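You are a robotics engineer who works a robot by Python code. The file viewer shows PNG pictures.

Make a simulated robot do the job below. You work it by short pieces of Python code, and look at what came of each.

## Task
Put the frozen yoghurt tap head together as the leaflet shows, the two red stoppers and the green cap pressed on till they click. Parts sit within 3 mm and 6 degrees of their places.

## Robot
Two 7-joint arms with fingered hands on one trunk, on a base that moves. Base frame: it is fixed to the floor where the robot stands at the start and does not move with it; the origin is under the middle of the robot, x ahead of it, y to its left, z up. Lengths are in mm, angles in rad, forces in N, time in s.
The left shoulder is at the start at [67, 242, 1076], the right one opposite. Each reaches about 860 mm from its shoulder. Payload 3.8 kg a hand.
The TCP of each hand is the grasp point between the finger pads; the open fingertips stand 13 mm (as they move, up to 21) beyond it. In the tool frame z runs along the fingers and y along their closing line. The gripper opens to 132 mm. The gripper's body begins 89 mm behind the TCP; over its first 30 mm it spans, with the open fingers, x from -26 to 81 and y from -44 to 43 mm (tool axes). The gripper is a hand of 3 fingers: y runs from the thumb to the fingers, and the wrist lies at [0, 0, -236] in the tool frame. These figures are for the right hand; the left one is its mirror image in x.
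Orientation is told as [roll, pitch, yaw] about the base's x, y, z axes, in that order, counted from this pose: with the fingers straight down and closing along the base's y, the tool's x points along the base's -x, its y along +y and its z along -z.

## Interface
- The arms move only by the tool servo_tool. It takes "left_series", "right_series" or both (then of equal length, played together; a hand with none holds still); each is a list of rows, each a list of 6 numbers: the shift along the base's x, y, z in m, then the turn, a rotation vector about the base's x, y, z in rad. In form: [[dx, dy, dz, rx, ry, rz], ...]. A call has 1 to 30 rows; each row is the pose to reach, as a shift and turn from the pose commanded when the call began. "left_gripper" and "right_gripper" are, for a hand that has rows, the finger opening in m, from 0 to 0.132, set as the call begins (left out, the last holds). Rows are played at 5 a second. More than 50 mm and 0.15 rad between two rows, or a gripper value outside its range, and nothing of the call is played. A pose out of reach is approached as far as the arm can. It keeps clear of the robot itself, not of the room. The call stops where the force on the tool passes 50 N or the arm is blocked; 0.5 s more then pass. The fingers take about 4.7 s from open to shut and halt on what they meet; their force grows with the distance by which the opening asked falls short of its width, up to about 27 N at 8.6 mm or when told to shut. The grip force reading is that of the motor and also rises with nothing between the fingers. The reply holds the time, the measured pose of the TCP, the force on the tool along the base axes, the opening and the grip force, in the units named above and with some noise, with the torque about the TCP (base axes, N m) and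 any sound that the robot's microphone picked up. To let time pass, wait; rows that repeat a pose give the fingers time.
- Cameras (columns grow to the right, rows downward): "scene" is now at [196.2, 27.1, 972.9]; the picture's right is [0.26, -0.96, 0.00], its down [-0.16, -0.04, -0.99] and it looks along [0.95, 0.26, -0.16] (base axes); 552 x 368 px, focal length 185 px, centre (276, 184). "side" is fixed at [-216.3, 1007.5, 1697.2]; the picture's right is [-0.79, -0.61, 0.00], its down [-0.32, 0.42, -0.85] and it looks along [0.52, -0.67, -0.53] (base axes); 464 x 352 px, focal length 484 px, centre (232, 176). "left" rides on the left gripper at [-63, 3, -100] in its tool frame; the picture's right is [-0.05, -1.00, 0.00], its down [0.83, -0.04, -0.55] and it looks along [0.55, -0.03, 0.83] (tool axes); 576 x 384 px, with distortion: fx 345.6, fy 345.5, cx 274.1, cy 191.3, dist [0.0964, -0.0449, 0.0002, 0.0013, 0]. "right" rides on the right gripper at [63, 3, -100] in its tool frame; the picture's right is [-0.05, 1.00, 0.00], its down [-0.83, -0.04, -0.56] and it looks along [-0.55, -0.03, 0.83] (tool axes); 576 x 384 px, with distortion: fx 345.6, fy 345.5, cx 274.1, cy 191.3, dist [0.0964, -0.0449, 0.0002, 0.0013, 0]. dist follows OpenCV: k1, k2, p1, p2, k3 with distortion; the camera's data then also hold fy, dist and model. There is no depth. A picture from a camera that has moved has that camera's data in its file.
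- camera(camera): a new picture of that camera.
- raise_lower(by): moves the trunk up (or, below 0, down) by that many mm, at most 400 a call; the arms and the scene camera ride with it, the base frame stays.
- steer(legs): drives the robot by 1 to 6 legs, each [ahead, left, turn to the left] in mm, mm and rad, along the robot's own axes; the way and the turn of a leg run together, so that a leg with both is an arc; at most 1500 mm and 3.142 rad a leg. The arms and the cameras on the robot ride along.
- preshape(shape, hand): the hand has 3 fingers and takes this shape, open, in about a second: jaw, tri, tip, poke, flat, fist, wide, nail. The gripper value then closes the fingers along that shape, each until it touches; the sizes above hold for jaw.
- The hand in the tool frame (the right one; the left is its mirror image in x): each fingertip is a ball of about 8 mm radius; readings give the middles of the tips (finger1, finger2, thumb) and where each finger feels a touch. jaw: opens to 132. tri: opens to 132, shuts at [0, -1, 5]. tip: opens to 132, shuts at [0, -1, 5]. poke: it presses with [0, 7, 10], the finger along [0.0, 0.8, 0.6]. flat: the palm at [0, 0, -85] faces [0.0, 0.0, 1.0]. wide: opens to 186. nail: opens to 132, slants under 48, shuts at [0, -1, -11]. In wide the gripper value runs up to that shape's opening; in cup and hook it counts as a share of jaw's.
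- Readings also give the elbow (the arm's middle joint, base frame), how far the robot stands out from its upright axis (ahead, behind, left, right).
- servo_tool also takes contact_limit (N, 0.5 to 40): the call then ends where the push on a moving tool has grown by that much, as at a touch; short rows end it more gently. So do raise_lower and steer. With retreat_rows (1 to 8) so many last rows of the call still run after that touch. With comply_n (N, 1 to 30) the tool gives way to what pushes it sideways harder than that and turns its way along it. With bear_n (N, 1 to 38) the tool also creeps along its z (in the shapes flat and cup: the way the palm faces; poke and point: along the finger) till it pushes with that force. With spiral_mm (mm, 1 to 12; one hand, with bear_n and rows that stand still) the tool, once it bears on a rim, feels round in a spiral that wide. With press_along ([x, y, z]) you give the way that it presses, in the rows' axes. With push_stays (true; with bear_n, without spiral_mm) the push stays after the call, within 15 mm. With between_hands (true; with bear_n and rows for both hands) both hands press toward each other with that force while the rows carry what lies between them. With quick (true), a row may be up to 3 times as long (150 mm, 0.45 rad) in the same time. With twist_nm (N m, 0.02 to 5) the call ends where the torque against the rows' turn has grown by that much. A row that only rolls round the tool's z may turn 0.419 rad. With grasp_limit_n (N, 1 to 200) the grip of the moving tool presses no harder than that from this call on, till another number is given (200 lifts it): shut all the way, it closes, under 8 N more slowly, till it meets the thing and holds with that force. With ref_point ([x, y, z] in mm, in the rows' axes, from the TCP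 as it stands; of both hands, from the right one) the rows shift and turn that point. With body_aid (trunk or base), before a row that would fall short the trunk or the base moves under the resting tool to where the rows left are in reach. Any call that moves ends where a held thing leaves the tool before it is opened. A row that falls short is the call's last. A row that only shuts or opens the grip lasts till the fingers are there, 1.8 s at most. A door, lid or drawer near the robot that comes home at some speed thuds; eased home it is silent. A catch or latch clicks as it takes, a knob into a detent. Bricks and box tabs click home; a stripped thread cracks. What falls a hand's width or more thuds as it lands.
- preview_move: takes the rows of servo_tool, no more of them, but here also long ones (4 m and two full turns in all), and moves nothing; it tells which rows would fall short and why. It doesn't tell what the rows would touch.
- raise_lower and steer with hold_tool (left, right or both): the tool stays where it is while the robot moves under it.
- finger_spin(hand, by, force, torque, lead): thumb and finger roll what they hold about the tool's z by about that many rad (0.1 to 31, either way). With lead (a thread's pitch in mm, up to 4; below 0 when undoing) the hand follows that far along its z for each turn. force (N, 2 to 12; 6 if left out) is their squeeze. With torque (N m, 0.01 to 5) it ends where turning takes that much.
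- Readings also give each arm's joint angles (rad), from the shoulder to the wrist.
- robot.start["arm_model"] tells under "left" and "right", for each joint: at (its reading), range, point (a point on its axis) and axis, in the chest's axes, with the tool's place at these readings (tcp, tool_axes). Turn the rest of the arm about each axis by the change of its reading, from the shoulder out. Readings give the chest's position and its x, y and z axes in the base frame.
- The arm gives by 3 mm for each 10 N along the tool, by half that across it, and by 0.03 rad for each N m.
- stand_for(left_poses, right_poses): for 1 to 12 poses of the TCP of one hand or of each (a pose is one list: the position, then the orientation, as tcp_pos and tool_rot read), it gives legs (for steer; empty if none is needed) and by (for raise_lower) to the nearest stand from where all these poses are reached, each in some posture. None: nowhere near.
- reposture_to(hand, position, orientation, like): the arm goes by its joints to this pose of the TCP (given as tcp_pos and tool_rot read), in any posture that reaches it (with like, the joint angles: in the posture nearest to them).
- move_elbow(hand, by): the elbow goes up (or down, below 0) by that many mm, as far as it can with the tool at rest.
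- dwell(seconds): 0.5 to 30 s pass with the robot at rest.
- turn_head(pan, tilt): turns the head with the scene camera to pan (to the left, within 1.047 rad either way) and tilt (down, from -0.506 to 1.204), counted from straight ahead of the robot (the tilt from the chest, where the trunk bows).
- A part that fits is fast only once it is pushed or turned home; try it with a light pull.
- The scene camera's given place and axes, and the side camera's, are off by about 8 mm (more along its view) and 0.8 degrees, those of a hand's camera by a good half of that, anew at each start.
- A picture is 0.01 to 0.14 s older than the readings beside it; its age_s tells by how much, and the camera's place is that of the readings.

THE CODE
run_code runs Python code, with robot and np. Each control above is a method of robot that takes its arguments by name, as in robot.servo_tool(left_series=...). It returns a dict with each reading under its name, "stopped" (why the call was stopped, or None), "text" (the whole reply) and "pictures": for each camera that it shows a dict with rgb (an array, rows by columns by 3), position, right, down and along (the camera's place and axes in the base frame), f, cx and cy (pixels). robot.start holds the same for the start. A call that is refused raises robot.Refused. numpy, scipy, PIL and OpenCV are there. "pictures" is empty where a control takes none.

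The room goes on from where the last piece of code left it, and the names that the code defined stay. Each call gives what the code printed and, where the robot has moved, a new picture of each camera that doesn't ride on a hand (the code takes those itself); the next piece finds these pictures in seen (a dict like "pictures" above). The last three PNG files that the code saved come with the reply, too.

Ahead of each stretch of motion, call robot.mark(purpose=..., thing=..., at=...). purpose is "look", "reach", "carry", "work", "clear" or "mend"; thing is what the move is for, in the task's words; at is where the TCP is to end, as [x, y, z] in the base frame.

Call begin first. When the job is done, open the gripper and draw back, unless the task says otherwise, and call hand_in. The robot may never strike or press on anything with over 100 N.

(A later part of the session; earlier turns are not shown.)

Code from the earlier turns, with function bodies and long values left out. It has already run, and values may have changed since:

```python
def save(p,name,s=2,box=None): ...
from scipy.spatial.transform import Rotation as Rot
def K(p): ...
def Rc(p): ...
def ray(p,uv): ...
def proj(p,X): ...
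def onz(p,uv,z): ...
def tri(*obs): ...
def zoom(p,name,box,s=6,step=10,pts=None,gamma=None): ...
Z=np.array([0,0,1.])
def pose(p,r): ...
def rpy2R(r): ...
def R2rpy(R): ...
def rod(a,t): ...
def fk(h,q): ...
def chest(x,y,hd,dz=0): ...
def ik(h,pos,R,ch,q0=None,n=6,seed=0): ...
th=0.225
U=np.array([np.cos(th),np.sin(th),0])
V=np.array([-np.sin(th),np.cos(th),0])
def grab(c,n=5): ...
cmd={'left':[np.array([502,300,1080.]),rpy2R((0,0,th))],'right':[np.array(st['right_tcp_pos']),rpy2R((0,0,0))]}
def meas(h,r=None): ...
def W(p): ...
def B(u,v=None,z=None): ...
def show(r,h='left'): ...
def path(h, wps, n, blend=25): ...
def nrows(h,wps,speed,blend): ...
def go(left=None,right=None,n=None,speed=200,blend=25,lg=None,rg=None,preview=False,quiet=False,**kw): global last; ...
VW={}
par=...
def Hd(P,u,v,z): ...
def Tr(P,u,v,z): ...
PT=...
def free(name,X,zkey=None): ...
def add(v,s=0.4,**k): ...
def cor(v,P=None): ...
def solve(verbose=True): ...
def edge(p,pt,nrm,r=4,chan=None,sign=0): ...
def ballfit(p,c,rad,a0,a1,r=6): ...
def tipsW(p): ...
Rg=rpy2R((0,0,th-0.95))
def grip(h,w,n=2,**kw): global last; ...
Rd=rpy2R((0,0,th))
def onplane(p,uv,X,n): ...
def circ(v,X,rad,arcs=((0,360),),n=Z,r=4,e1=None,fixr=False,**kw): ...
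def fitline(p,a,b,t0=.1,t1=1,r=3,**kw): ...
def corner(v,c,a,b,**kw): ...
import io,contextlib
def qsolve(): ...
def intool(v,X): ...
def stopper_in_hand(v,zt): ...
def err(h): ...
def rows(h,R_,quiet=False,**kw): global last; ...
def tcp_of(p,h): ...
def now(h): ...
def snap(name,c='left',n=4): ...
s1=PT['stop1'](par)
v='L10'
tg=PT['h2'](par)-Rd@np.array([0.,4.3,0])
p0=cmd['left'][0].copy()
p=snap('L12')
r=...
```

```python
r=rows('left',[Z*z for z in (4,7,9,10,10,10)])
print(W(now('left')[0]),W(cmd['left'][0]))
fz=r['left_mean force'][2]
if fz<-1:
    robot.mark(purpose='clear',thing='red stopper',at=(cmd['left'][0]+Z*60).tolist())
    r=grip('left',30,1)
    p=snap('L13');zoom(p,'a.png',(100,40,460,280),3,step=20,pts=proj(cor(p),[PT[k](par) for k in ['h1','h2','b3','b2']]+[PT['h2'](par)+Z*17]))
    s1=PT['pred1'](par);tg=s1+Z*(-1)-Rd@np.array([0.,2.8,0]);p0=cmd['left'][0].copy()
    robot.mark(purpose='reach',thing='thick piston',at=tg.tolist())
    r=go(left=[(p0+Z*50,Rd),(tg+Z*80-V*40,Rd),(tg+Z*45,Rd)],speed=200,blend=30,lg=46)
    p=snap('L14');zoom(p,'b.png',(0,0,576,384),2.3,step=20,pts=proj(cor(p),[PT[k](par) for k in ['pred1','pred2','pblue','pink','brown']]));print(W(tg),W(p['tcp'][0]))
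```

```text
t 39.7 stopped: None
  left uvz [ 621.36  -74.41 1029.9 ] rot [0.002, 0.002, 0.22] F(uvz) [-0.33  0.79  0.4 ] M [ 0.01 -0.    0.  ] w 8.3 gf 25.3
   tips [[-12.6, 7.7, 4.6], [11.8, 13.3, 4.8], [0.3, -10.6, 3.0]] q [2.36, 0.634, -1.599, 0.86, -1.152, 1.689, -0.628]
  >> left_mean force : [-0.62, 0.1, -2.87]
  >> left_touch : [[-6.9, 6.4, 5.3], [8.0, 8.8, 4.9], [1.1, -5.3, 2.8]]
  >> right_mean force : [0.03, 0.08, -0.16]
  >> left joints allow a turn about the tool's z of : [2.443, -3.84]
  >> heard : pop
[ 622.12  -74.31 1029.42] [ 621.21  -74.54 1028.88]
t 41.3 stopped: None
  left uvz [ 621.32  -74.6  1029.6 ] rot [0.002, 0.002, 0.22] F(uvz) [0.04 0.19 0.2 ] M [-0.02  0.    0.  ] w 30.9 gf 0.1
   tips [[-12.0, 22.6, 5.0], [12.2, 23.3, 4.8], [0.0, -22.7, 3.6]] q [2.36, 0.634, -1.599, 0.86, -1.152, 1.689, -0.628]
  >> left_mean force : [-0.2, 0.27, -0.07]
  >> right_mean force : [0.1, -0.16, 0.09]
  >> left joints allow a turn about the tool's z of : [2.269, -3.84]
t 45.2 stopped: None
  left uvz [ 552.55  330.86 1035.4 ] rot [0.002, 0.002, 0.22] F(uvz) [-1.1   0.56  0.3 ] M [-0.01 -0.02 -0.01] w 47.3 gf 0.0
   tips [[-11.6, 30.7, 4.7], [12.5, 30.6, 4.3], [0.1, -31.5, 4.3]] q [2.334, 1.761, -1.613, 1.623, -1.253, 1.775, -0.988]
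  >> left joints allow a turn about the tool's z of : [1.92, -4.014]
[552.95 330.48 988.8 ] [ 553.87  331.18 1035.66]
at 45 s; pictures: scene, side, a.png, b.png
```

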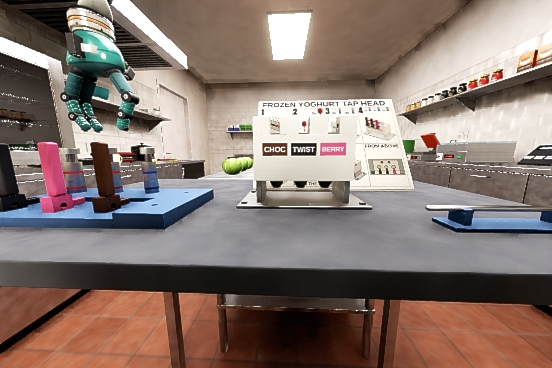

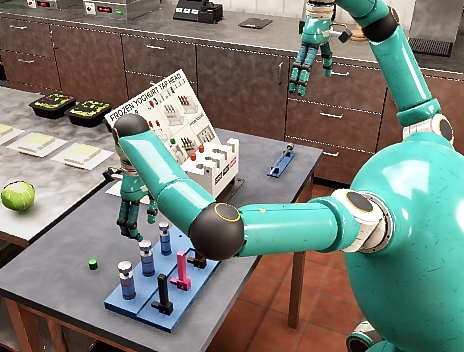

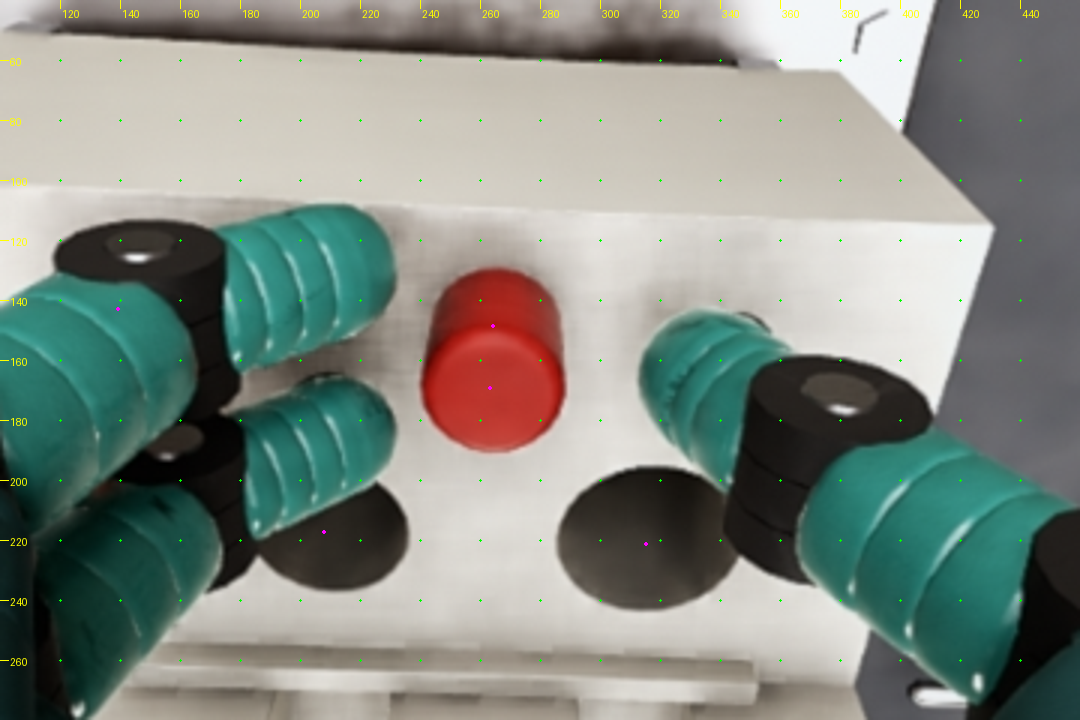

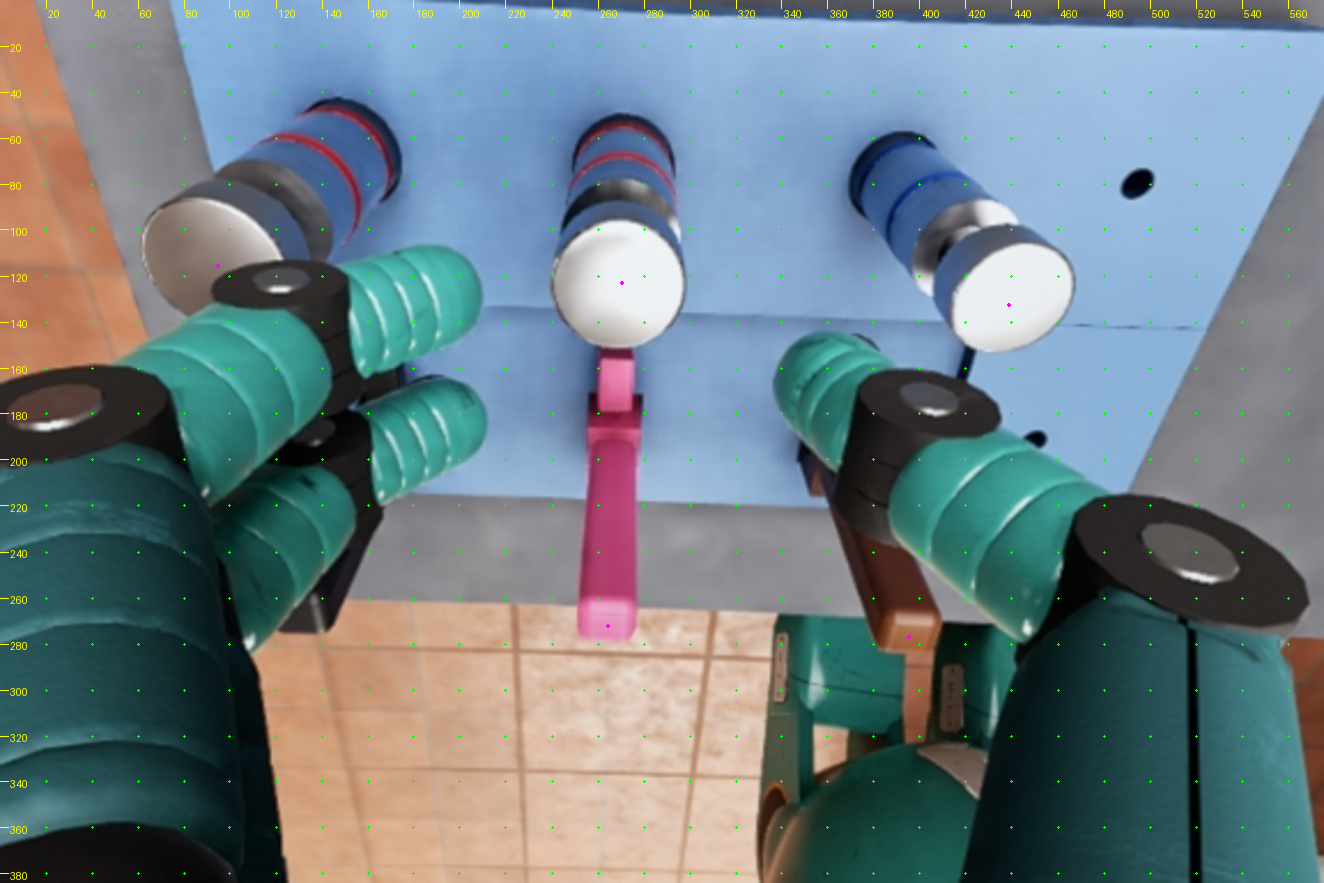

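```python
with contextlib.redirect_stdout(io.StringIO()):
    v='L13';add(v,0.3,b3=circ(v,PT['b3'](par),14.3,((0,250),),r=5),b2=circ(v,PT['b2'](par),12.3,((130,310),),r=5),BR=corner(v,(431,115),(350,112),(413,172)))
    v='L12';add(v,0.3,BR=corner(v,(420,101),(340,98),(398,185)))
v='L14';add(v,0.3,pred1=circ(v,PT['pred1'](par),13.5,r=5,chan=(.33,.33,.33),sign=-1),pblue=circ(v,PT['pblue'](par),11.5,r=5,chan=(.33,.33,.33),sign=-1),pred2=circ(v,PT['pred2'](par),13.5,((-70,70),),r=6,chan=(.33,.33,.33),sign=-1))
add(v,0.8,pink=(264,270.5),brown=(395.5,275.5))
qsolve()
s1=PT['h2'](par)+Z*17;tg=s1+Z*(-2.8)-Rd@np.array([0.,4.,0]);p0=cmd['left'][0].copy()
robot.mark(purpose='mend',thing='red stopper',at=tg.tolist())
r=go(left=[(p0+Z*38-V*60,Rd),(tg+Z*52,Rd),(tg,Rd)],speed=200,blend=25,lg=30)
p=snap('L15');zoom(p,'a.png',(130,60,430,280),3,step=20,pts=proj(cor(p),[s1]));print(intool('L15',s1),W(tg),W(p['tcp'][0]))
```

```text
circ [551.98 333.77 989.8 ] r 13.24 med 0.18
  circ [552.61 253.95 989.8 ] r 11.48 med 0.10
  circ [551.77 413.88 989.8 ] r 13.31 med 0.06
  res L1 pblue [ 0.16 -1.39]
  res L1 midFL [-0.92  0.72]
  res L3 seamR [ 0.74 -0.98]
  res L5 h1 [ 1.03 -0.01]
  res L5 h2 [ 0.63 -0.04]
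  res L5 b3 [ 0.56 -0.93]
  res L5 BL [ 1.15 -0.11]
  res L5 k2LF [ 1.32 -0.13]
  res L8 h2 [-0.43 -0.94]
  res L9 h2 [-0.57  1.32]
  res L10 b1 [-0.81 -0.01]
  res L13 b2 [-1.11  0.33]
  res L13 BR [0.4  1.27]
  res L12 BR [-1.19 -1.67] 4] rms 1.252576515356565

t 49.2 stopped: None
  left uvz [ 622.32  -73.8  1025.1 ] rot [0.002, 0.002, 0.222] F(uvz) [0.07 0.29 0.2 ] M [ 0.01 -0.01 -0.01] w 30.3 gf 0.1
   tips [[-10.9, 23.0, 4.9], [12.0, 21.5, 4.6], [-0.5, -23.5, 4.3]] q [2.367, 0.639, -1.628, 0.878, -1.131, 1.669, -0.623]
  >> left joints allow a turn about the tool's z of : [2.443, -3.84]
[ 0.77  3.01 -2.27] [ 620.94  -74.47 1023.8 ] [ 621.7   -73.47 1024.32]
at 49 s; pictures: scene, side, a.png
```

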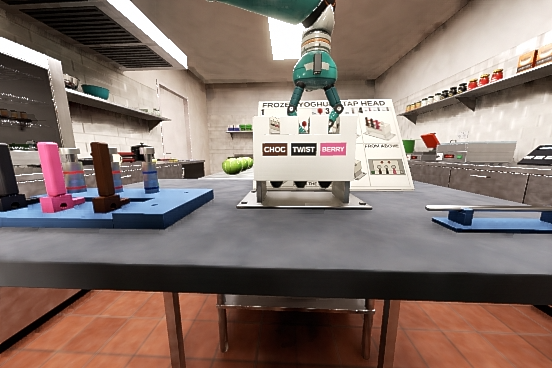

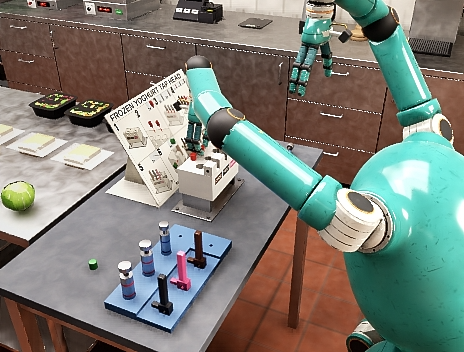

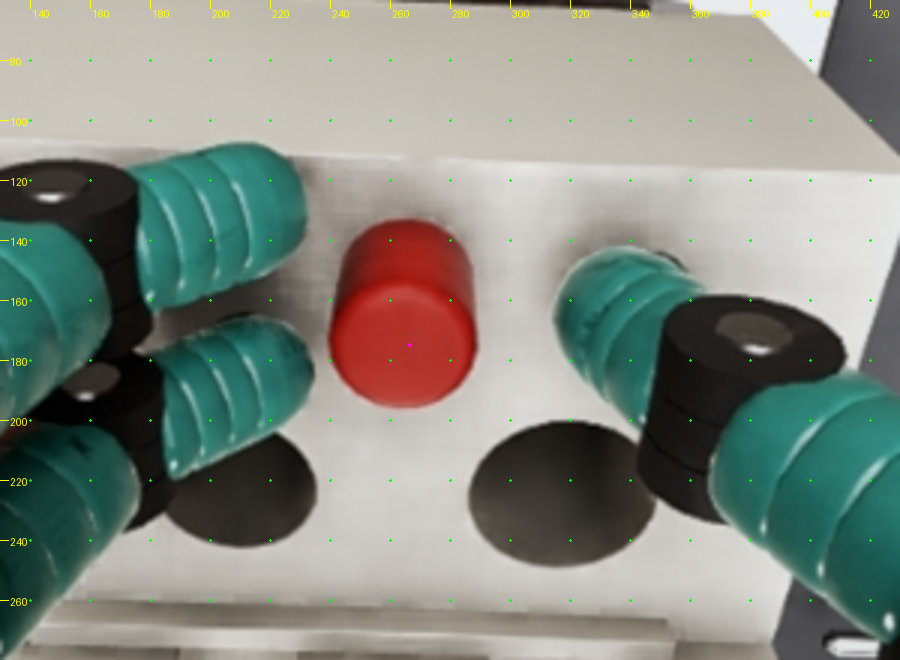

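```python
def brief(r,h='left'):
    t=now(h)
    print('t',r['time'],'cmd',W(cmd[h][0]),'cam',W(t[0]),'tcp',W(r[h+'_tcp_pos']),'F',W(r[h+'_contact_force']),'mean',W(r[h+'_mean force']) if h+'_mean force' in r else None,'w',r[h+'_grip_width'],r[h+'_grip_force'],'HEARD',r.get('heard'),'STOP',(r['stopped'] or '')[:90])
r=grip('left',0,1,grasp_limit_n=20)
r=rows('left',[Z*z for z in (2,6,11,14)],quiet=True);brief(r)
r=rows('left',[Z*-z for z in (2,5,8,10)],contact_limit=4,quiet=True);brief(r)
if not r['stopped']:
    r=rows('left',[Z*-z for z in (2,4,6,8,10,12,13,13)],contact_limit=18,quiet=True);brief(r)
p=snap('L16');zoom(p,'a.png',(130,60,430,280),3,step=20,pts=proj(cor(p),[s1]))
```

```text
t 50.8 stopped: None
  left uvz [ 622.    -73.42 1025.1 ] rot [0.004, 0.002, 0.22] F(uvz) [-0.83  1.32 -0.2 ] M [ 0.02 -0.02  0.01] w 10.0 gf 14.1
   tips [[-12.9, 10.0, 4.4], [12.3, 10.3, 5.1], [0.2, -13.0, 3.0]] q [2.367, 0.639, -1.628, 0.88, -1.131, 1.669, -0.623]
  >> left_mean force : [-0.37, 0.38, 0.11]
  >> left_touch : [[-7.3, 6.9, 5.0], [6.7, 7.7, 4.8], [0.1, -6.6, 2.4]]
  >> right_mean force : [0.04, 0.05, -0.07]
  >> left joints allow a turn about the tool's z of : [2.443, -3.84]
t 52.1 cmd [ 620.94  -74.47 1037.8 ] cam [ 619.61  -73.94 1040.18] tcp [ 620.45  -72.56 1040.  ] F [-0.72  0.88  0.  ] mean None w 9.7 14.3 HEARD None STOP 
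t 53.3 cmd [ 620.94  -74.47 1027.8 ] cam [ 621.28  -74.44 1029.62] tcp [ 620.14  -72.59 1028.3 ] F [ 0.39 -0.09  0.1 ] mean None w 9.7 13.7 HEARD None STOP 
t 55.1 cmd [ 620.94  -74.47 1014.8 ] cam [ 620.67  -74.59 1022.8 ] tcp [ 619.9   -71.81 1023.8 ] F [ 0.98  2.95 13.3 ] mean None w 10.1 20.1 HEARD snap STOP
at 55 s; pictures: scene, side, a.png
```

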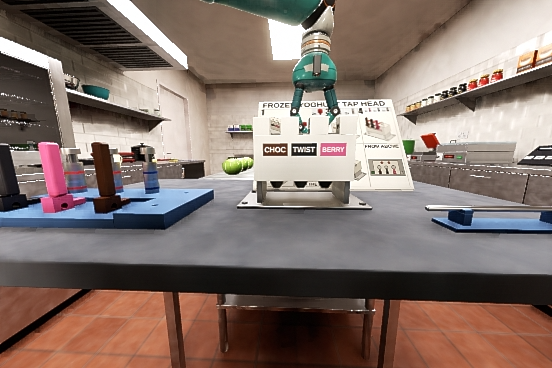

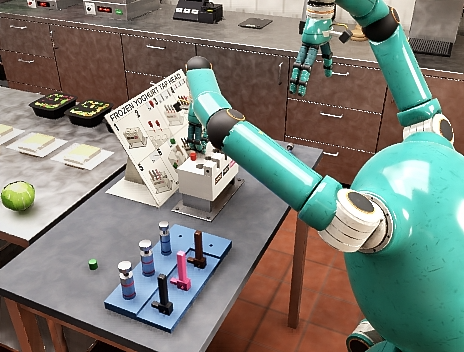

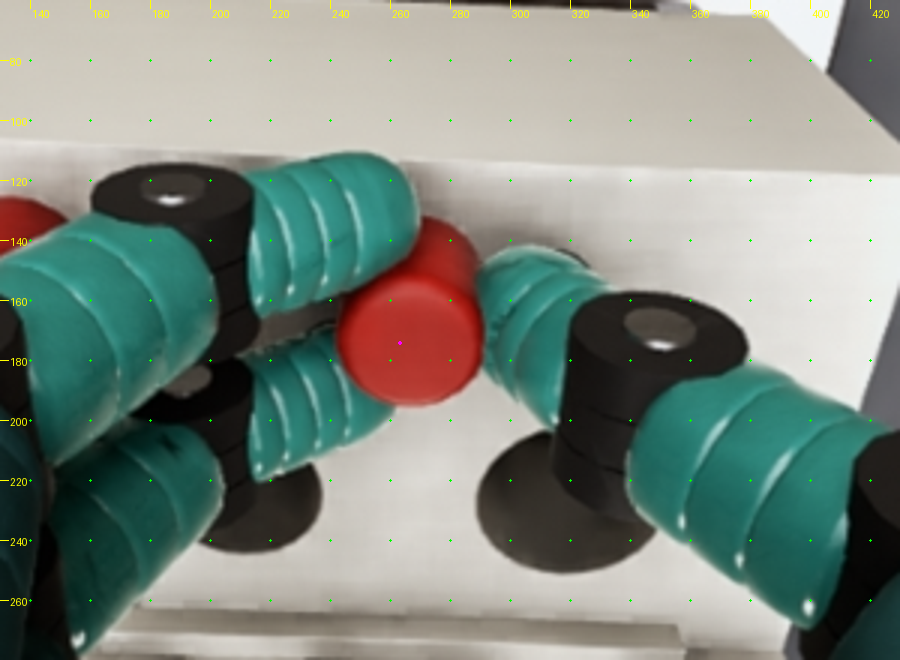

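```python
robot.mark(purpose='work',thing='red stopper',at=(cmd['left'][0]+Z*11).tolist())
r=rows('left',[Z*z-V*min(1,z/8) for z in (4,8,10,11,11,11)],quiet=True);brief(r)
```

```text
t 56.5 cmd [ 620.94  -75.47 1025.8 ] cam [ 620.51  -74.26 1026.48] tcp [ 620.87  -73.88 1026.2 ] F [-0.73  2.63 -0.2 ] mean [-0.42  2.82 -0.55] w 9.7 20.0 HEARD pop STOP
at 57 s; pictures: scene, side
```

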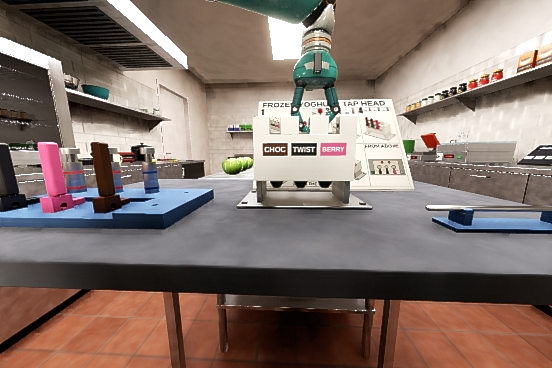

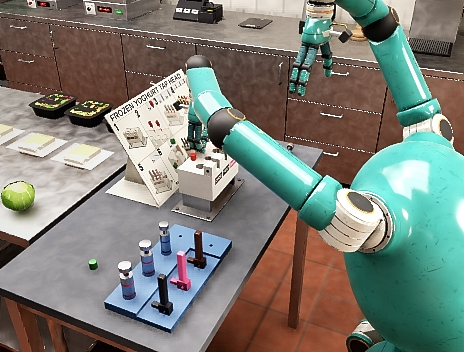

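```python
robot.mark(purpose='mend',thing='red stopper',at=(cmd['left'][0]-Z*3).tolist())
r=rows('left',[Z*z+V*min(2.2,z/2) for z in (2,6,10,12)],quiet=True);brief(r)
r=rows('left',[Z*-z for z in (2,5,8,11,12.5,12.5,12.5)],contact_limit=4,quiet=True);brief(r)
if not r['stopped']:
    for i in range(7):
        r=rows('left',[Z*-1.5]*3,quiet=True);brief(r)
        if r.get('heard'): break
```

```text
t 57.7 cmd [ 620.94  -73.27 1037.8 ] cam [ 620.52  -72.91 1038.35] tcp [ 621.36  -73.07 1039.1 ] F [-0.36 -0.23 -0.5 ] mean None w 9.9 13.5 HEARD None STOP 
t 59.3 cmd [ 620.94  -73.27 1025.3 ] cam [ 621.6   -72.84 1025.78] tcp [ 621.66  -72.22 1026.4 ] F [-0.49  0.11  0.  ] mean [ 0.11 -0.78 -0.06] w 10.0 14.3 HEARD None STOP 
t 60.0 cmd [ 620.94  -73.27 1023.8 ] cam [ 620.77  -71.7  1026.05] tcp [ 620.37  -72.02 1025.9 ] F [-0.96 -0.6   0.6 ] mean [-0.77 -0.32  0.3 ] w 10.0 14.5 HEARD None STOP 
t 60.7 cmd [ 620.94  -73.27 1022.3 ] cam [ 621.8   -71.07 1023.31] tcp [ 620.13  -70.84 1024.3 ] F [-0.47 -0.71  0.7 ] mean [-0.71 -0.24  0.44] w 10.0 14.2 HEARD None STOP 
t 61.5 cmd [ 620.94  -73.27 1020.8 ] cam [ 621.78  -70.98 1022.98] tcp [ 620.03  -70.82 1023.9 ] F [-0.04 -0.61  3.  ] mean [-0.08  0.31  3.63] w 9.7 19.7 HEARD None STOP 
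t 62.2 cmd [ 620.94  -73.27 1019.3 ] cam [ 621.74  -71.23 1022.87] tcp [ 620.8   -71.92 1024.3 ] F [0.15 1.09 6.3 ] mean [-0.08  1.4   5.88] w 9.6 20.1 HEARD None STOP 
t 62.9 cmd [ 620.94  -73.27 1017.8 ] cam [ 621.06  -72.98 1023.74] tcp [ 620.76  -72.11 1023.9 ] F [1.23 0.44 7.9 ] mean [0.51 1.3  8.39] w 10.1 19.5 HEARD snap STOP
at 63 s; pictures: scene, side
```

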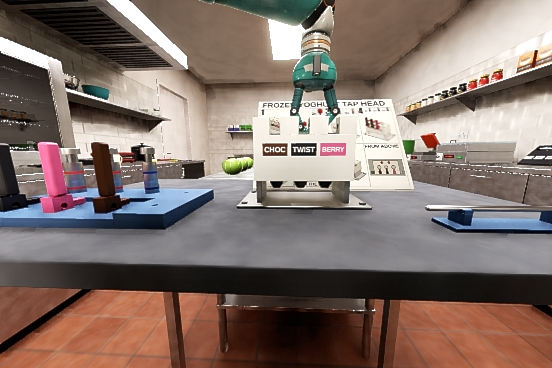

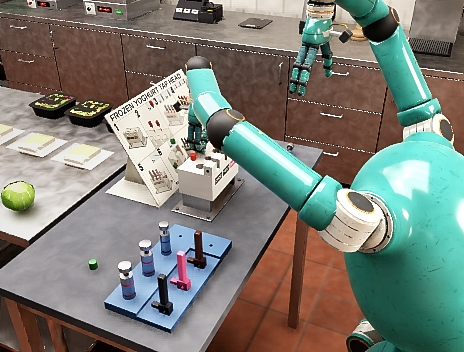

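```python
robot.mark(purpose='work',thing='red stopper',at=(cmd['left'][0]+Z*8).tolist())
r=rows('left',[Z*z for z in (2,4,5.5,6.2,6.2,6.2)],quiet=True);brief(r)
for i in range(4):
    if r.get('heard') or r['left_mean force'][2]<-4.6: break
    r=rows('left',[Z*0.8]*3,quiet=True);brief(r)
```

```text
t 64.3 cmd [ 620.94  -73.27 1024.  ] cam [ 621.11  -72.9  1023.49] tcp [ 620.64  -72.19 1024.9 ] F [-0.26  0.67 -4.2 ] mean [-0.55  0.66 -3.51] w 8.4 20.2 HEARD pop STOP
at 64 s; pictures: scene, side
```

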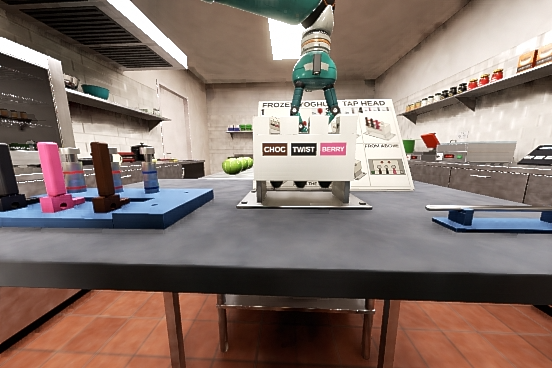

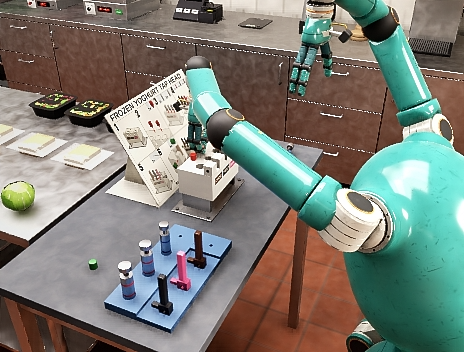

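```python
robot.mark(purpose='mend',thing='red stopper',at=(cmd['left'][0]-Z*1).tolist())
r=rows('left',[Z*z for z in (2,6,11,13.8)],quiet=True,grasp_limit_n=15);brief(r)
r=rows('left',[Z*-z for z in (2,5,8,10)],contact_limit=4,quiet=True);brief(r)
if not r['stopped']:
    r=rows('left',[Z*-z for z in (2,4,6,8,10,12,13,13,13)],contact_limit=16,quiet=True);brief(r)
p=snap('L17');zoom(p,'a.png',(130,60,430,280),3,step=20,pts=proj(cor(p),[s1]))
```

```text
t 65.6 cmd [ 620.94  -73.27 1037.8 ] cam [ 620.81  -71.91 1039.68] tcp [ 619.92  -71.3  1040.2 ] F [-0.7  -0.35 -0.1 ] mean None w 9.0 11.0 HEARD None STOP 
t 66.7 cmd [ 620.94  -73.27 1027.8 ] cam [ 621.17  -73.49 1029.21] tcp [ 620.11  -72.27 1030.1 ] F [ 0.48  0.3  -0.1 ] mean None w 9.0 10.2 HEARD None STOP 
t 68.6 cmd [ 620.94  -73.27 1014.8 ] cam [ 621.    -73.36 1023.94] tcp [ 620.98  -72.06 1022.9 ] F [ 1.99  0.16 14.  ] mean [ 1.99 -0.42 13.37] w 9.5 15.0 HEARD snap STOP
at 69 s; pictures: scene, side, a.png
```

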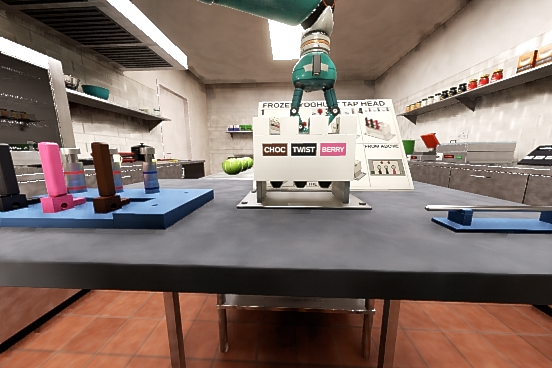

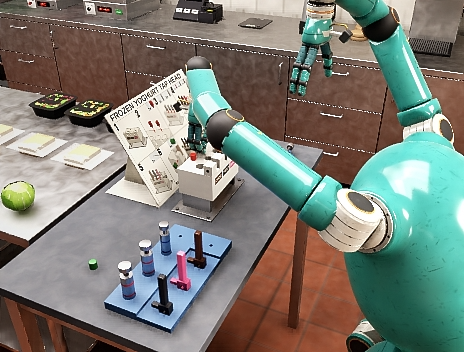

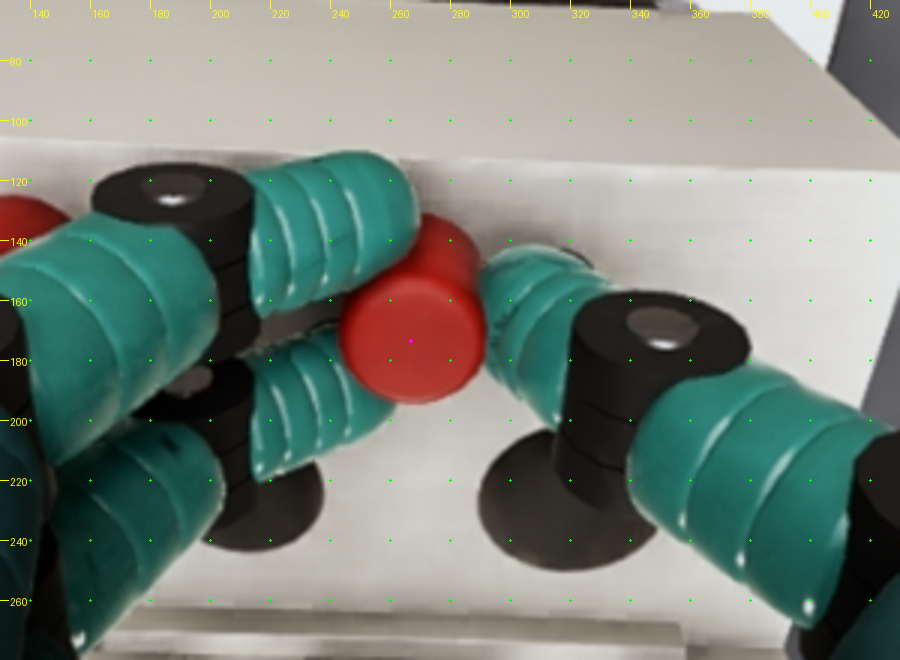

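```python
robot.mark(purpose='work',thing='red stopper',at=(cmd['left'][0]+Z*7.5).tolist())
heard=[]
r=rows('left',[Z*z for z in (2,4,5.5,6.3,6.3,6.3)],quiet=True);brief(r);heard.append(r.get('heard'))
for i in range(3):
    f=r['left_mean force'][2]
    if r.get('heard') or f<-0.9: break
    r=rows('left',[Z*min(1.0,(f+1.5)/2.2)]*3,quiet=True);brief(r);heard.append(r.get('heard'))
if not any(heard):
    robot.mark(purpose='clear',thing='red stopper',at=(cmd['left'][0]+Z*50).tolist())
    r=grip('left',30,1);brief(r)
    p=snap('L18');zoom(p,'a.png',(130,60,430,280),3,step=20,pts=proj(cor(p),[s1]))
```

```text
t 69.9 cmd [ 620.94  -73.27 1021.1 ] cam [ 621.18  -71.43 1023.03] tcp [ 620.98  -72.06 1023.2 ] F [ 1.48 -0.24  1.8 ] mean [ 0.71 -0.09  2.36] w 9.0 14.5 HEARD None STOP 
t 70.6 cmd [ 620.94  -73.27 1022.1 ] cam [ 621.2   -71.38 1023.  ] tcp [ 620.98  -72.06 1023.2 ] F [ 0.36 -1.11  2.7 ] mean [ 1.16 -0.53  2.58] w 9.0 15.5 HEARD None STOP 
t 71.4 cmd [ 620.94  -73.27 1023.1 ] cam [ 621.23  -71.59 1023.41] tcp [ 620.55  -71.66 1025.4 ] F [ 0.54 -0.33 -1.7 ] mean [ 0.41  0.28 -0.4 ] w 8.4 11.2 HEARD None STOP 
t 72.1 cmd [ 620.94  -73.27 1023.6 ] cam [ 621.26  -71.6  1023.5 ] tcp [ 620.58  -71.56 1025.5 ] F [-0.7   0.06 -0.7 ] mean [ 0.03  0.12 -2.32] w 8.4 10.5 HEARD None STOP 
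t 73.3 stopped: None
  left uvz [ 621.3   -72.44 1024.8 ] rot [0.003, 0.002, 0.219] F(uvz) [-0.22 -0.05  0.4 ] M [0.   0.   0.02] w 28.8 gf 0.0
   tips [[-11.7, 22.9, 5.9], [12.6, 23.1, 6.0], [0.3, -23.9, 4.0]] q [2.358, 0.646, -1.607, 0.888, -1.147, 1.674, -0.616]
  >> left_mean force : [-0.07, -0.15, -0.7]
  >> right_mean force : [-0.11, 0.01, -0.12]
  >> left joints allow a turn about the tool's z of : [2.443, -3.84]
t 73.3 cmd [ 620.94  -73.27 1023.6 ] cam [ 621.36  -71.73 1025.02] tcp [ 621.3   -72.44 1024.8 ] F [-0.22 -0.05  0.4 ] mean [-0.1  -0.13 -0.7 ] w 28.8 0.0 HEARD None STOP
at 73 s; pictures: scene, side, a.png
```

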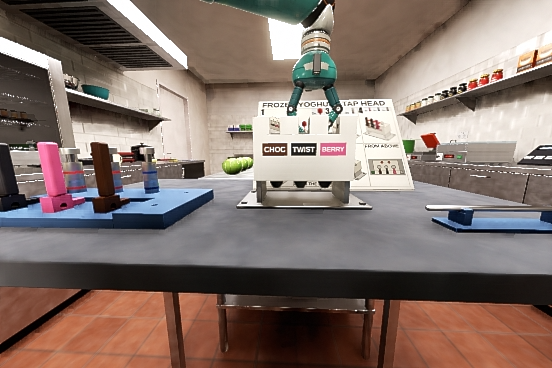

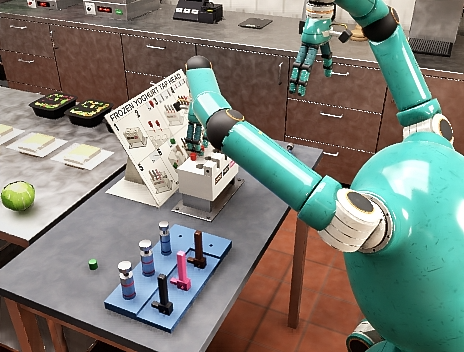

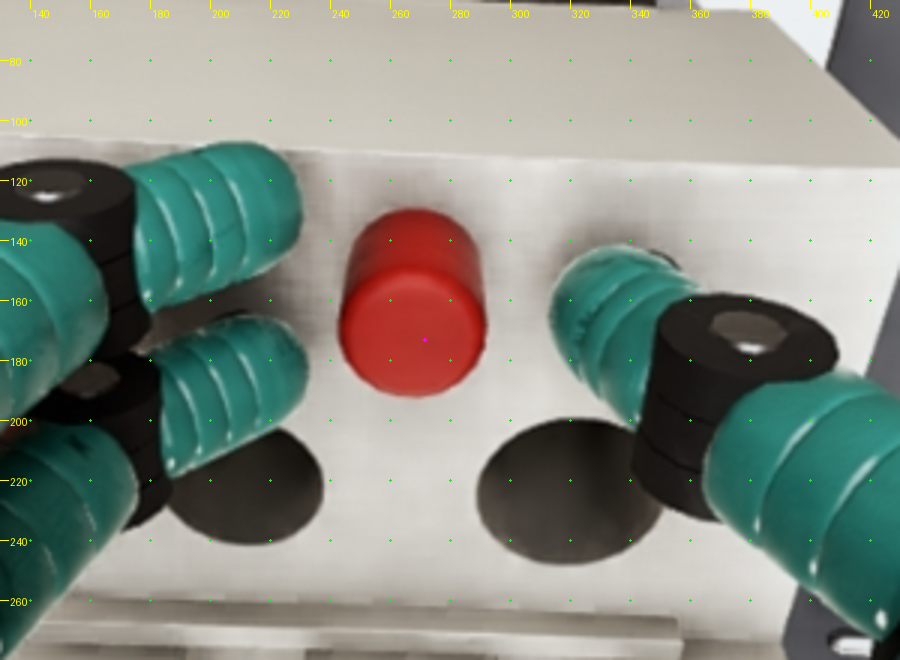

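```python
cmd['left'][0]=cmd['left'][0]+B(0.,0.7,1.0)   # mean offset of the readings in free air
s1=PT['pred1'](par);tg=s1+Z*(-1)-Rd@np.array([0.3,2.8,0]);p0=cmd['left'][0].copy()
robot.mark(purpose='reach',thing='thick piston',at=tg.tolist())
r=go(left=[(p0+Z*50,Rd),(tg+Z*65,Rd),(tg,Rd)],speed=200,blend=28,lg=44)
p=snap('L19');zoom(p,'a.png',(130,40,430,280),3,step=20,pts=proj(cor(p),[s1]));print(intool('L19',s1),W(tg),W(p['tcp'][0]))
```

```text
t 77.7 stopped: None
  left uvz [552.9 331.5 990.6] rot [0.005, 0.002, 0.219] F(uvz) [-1.31  1.02  0.2 ] M [-0.01  0.    0.02] w 43.0 gf 0.1
   tips [[-12.6, 30.6, 4.7], [12.2, 30.2, 5.8], [-0.6, -31.6, 4.1]] q [2.231, 1.785, -1.628, 1.696, -1.272, 1.651, -0.976]
  >> left joints allow a turn about the tool's z of : [1.92, -3.84]
[ 0.64  1.96 -0.14] [552.37 330.98 988.88] [552.7  331.81 989.73]
at 78 s; pictures: scene, side, a.png
```

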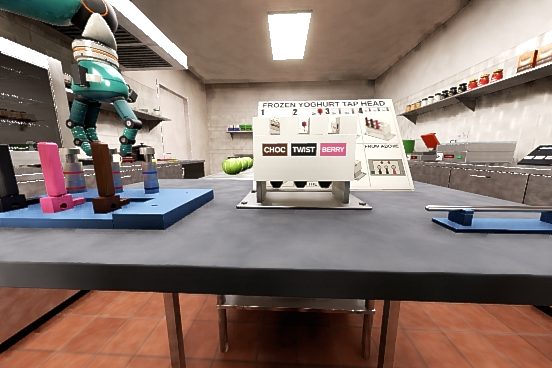

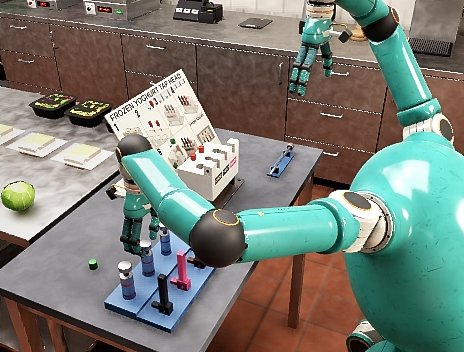

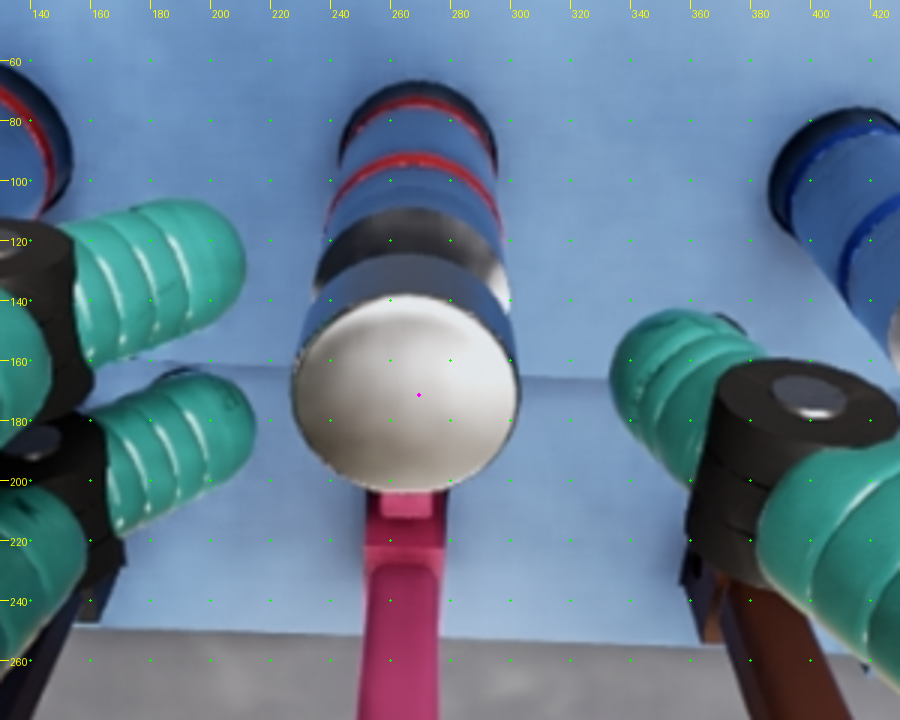

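```python
r=grip('left',0,1,grasp_limit_n=15)
assert 15<r['left_grip_width']<28
p=snap('L20')
b=PT['b1'](par);tg=b-Rd@np.array([0.,3.2,0]);p0=cmd['left'][0].copy()
robot.mark(purpose='carry',thing='thick piston',at=(tg+Z*30).tolist())
r=go(left=[(p0+Z*132,Rd),(B(588,150,1142),Rd),(tg+Z*125,Rd)],speed=160,blend=25)
p=snap('L21');zoom(p,'a.png',(130,0,430,240),4,step=20,pts=proj(cor(p),[b]))
zoom(snap('S21','scene'),'b.png',(230,50,330,140),7)
```

```text
t 79.3 stopped: None
  left uvz [552.92 331.6  990.6 ] rot [0.005, 0.002, 0.219] F(uvz) [-0.43 -0.11 -0.1 ] M [ 0.01 -0.   -0.01] w 18.5 gf 10.7
   tips [[-11.6, 17.0, 4.9], [12.0, 18.4, 6.3], [0.2, -18.9, 4.1]] q [2.232, 1.785, -1.628, 1.696, -1.272, 1.651, -0.976]
  >> left_mean force : [0.05, -0.13, 0.22]
  >> left_touch : [[-8.2, 12.3, 5.2], [7.4, 13.0, 5.4], [1.8, -11.5, 4.4]]
  >> right_mean force : [-0.08, 0.09, 0.3]
  >> left joints allow a turn about the tool's z of : [1.92, -3.84]
t 84.0 stopped: None
  left uvz [ 584.57    1.52 1133.6 ] rot [0.005, 0.004, 0.219] F(uvz) [-0.41  0.91 -1.8 ] M [ 0.01  0.01 -0.01] w 19.1 gf 15.1
   tips [[-12.0, 16.3, 5.2], [11.5, 17.7, 4.6], [0.2, -18.9, 4.1]] q [2.506, 0.871, -1.541, 1.058, -1.105, 1.864, -0.588]
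  >> left_touch : [[-8.3, 11.2, 4.7], [10.0, 13.1, 4.5], [1.2, -13.6, 4.1]]
  >> left joints allow a turn about the tool's z of : [2.443, -3.84]
at 84 s; pictures: scene, side, a.png, b.png
```

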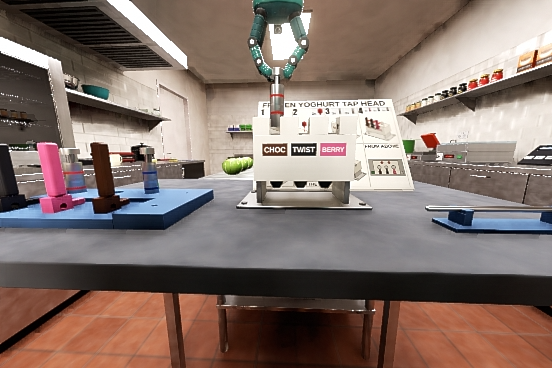

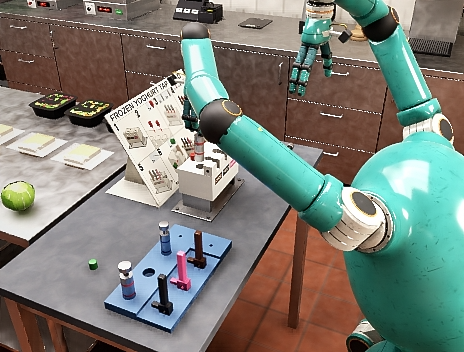

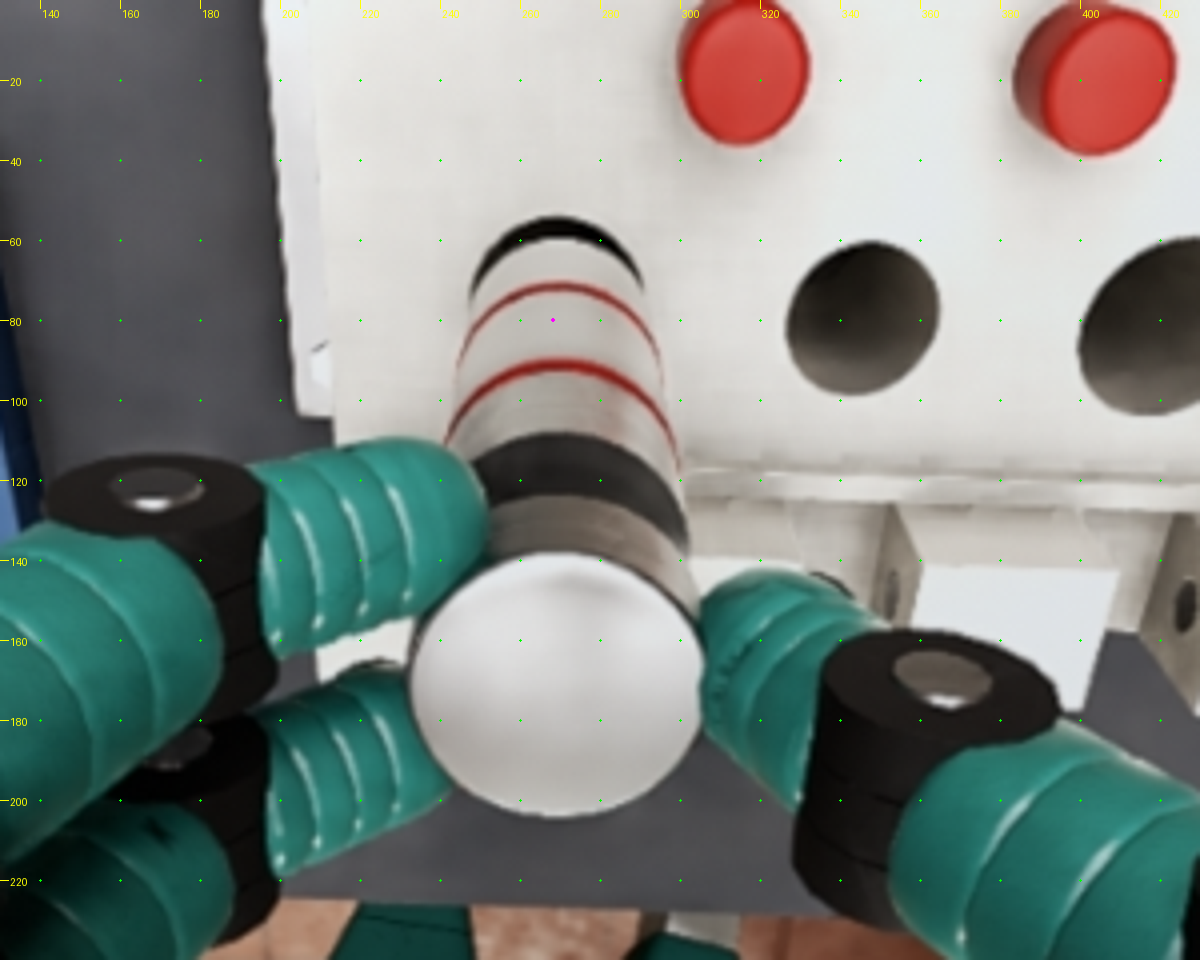

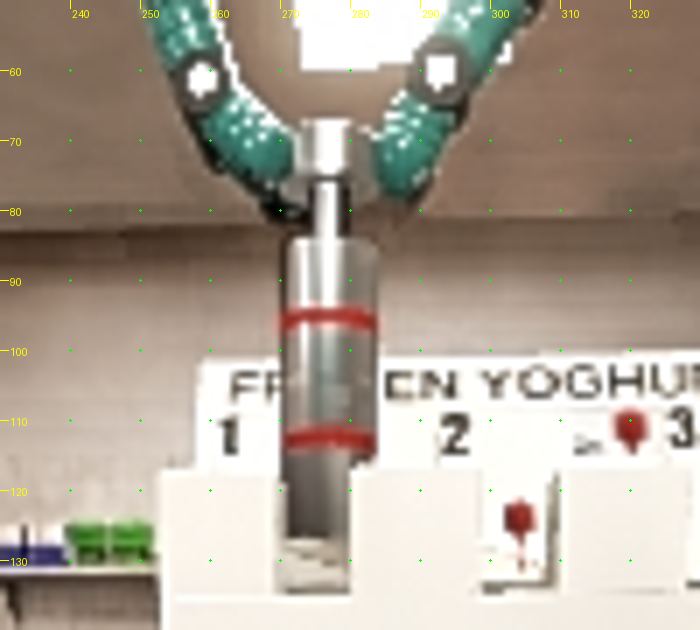

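```python
sc=cor('S21')
print('scene: top',W(onplane(sc,(277,67),B(571,0,0),U)),'bottom',W(onplane(sc,(275,126.5),B(597.5,0,0),U)),'rings',W(onplane(sc,(276.5,95),B(571,0,0),U)),W(onplane(sc,(276.5,112.5),B(571,0,0),U)),'groove',W(onplane(sc,(276.5,73.5),B(571,0,0),U)),W(onplane(sc,(276.5,83.7),B(571,0,0),U)))
gray=(.33,.33,.33)
def piston(v,bk,rp,rb,Lp=108):
    p=VW[v];c=cor(v);T,R=p['tcp'];b=PT[bk](par)
    X=T+R@np.array([0,2.5,0.]);top=onz(c,circ(v,X,rp,((-45,45),(140,220)),r=6,fixr=True,chan=gray,sign=-1),X[2])
    X=top-Z*Lp;bot=onz(c,circ(v,X,rp,((-50,50),),r=4,fixr=True,chan=gray,sign=-1),X[2])
    bo=onz(c,circ(v,b,rb,((-55,55),),r=4,fixr=True,chan=gray,sign=1),b[2])
    print('top',W(top),'bot',W(bot),'bore',W(bo),'model',W(b));return top,bot,bo
top,bot,bo=piston('L21','b1',13.4,14.2)
```

```text
scene: top [ 571.      2.49 1135.37] bottom [ 597.5     7.96 1033.51] rings [ 571.      3.49 1086.98] [ 571.      3.54 1055.58] groove [ 571.      3.43 1124.35] [ 571.      3.46 1106.79]
  circ [ 585.35    2.14 1133.26] r 13.40 med 0.13
  circ [ 586.9     2.98 1025.26] r 13.40 med 0.08
  circ [ 585.58    3.55 1009.6 ] r 14.20 med 0.07
top [ 585.35    2.14 1133.26] bot [ 586.9     2.98 1025.26] bore [ 585.58    3.55 1009.6 ] model [ 583.98    4.28 1009.6 ]
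at 84 s; pictures: none, as the robot has not moved
```

```python
def upright(top,bot):
    a=(bot-top)/np.linalg.norm(bot-top);return np.cross(a,-Z)
bot2=bot+U*0.3
rv=upright(top,bot2);Rn=Rot.from_rotvec(rv).as_matrix()@cmd['left'][1];d=bo-top;d[2]=0;p0=cmd['left'][0]+d
r=go(left=[(p0-Z*12,Rn),(p0-Z*100,Rn)],speed=40,blend=3,contact_limit=5,quiet=True)
cmd['left']=[np.r_[p0[:2],cmd['left'][0][2]],Rn];brief(r)
p=snap('L22');zoom(p,'a.png',(130,40,430,300),3,step=20,pts=proj(cor(p),[b]))
zoom(snap('S22','scene'),'b.png',(245,95,325,145),9)
```

```text
t 89.0 cmd [ 584.21    2.49 1044.1 ] cam [ 583.89    2.77 1043.75] tcp [ 584.14    2.33 1044.1 ] F [ 0.02  0.1  -1.8 ] mean None w 19.1 15.0 HEARD None STOP stopped in row 18 (left hand): the force on the tool changed by as much as was asked; the
at 89 s; pictures: scene, side, a.png, b.png
```

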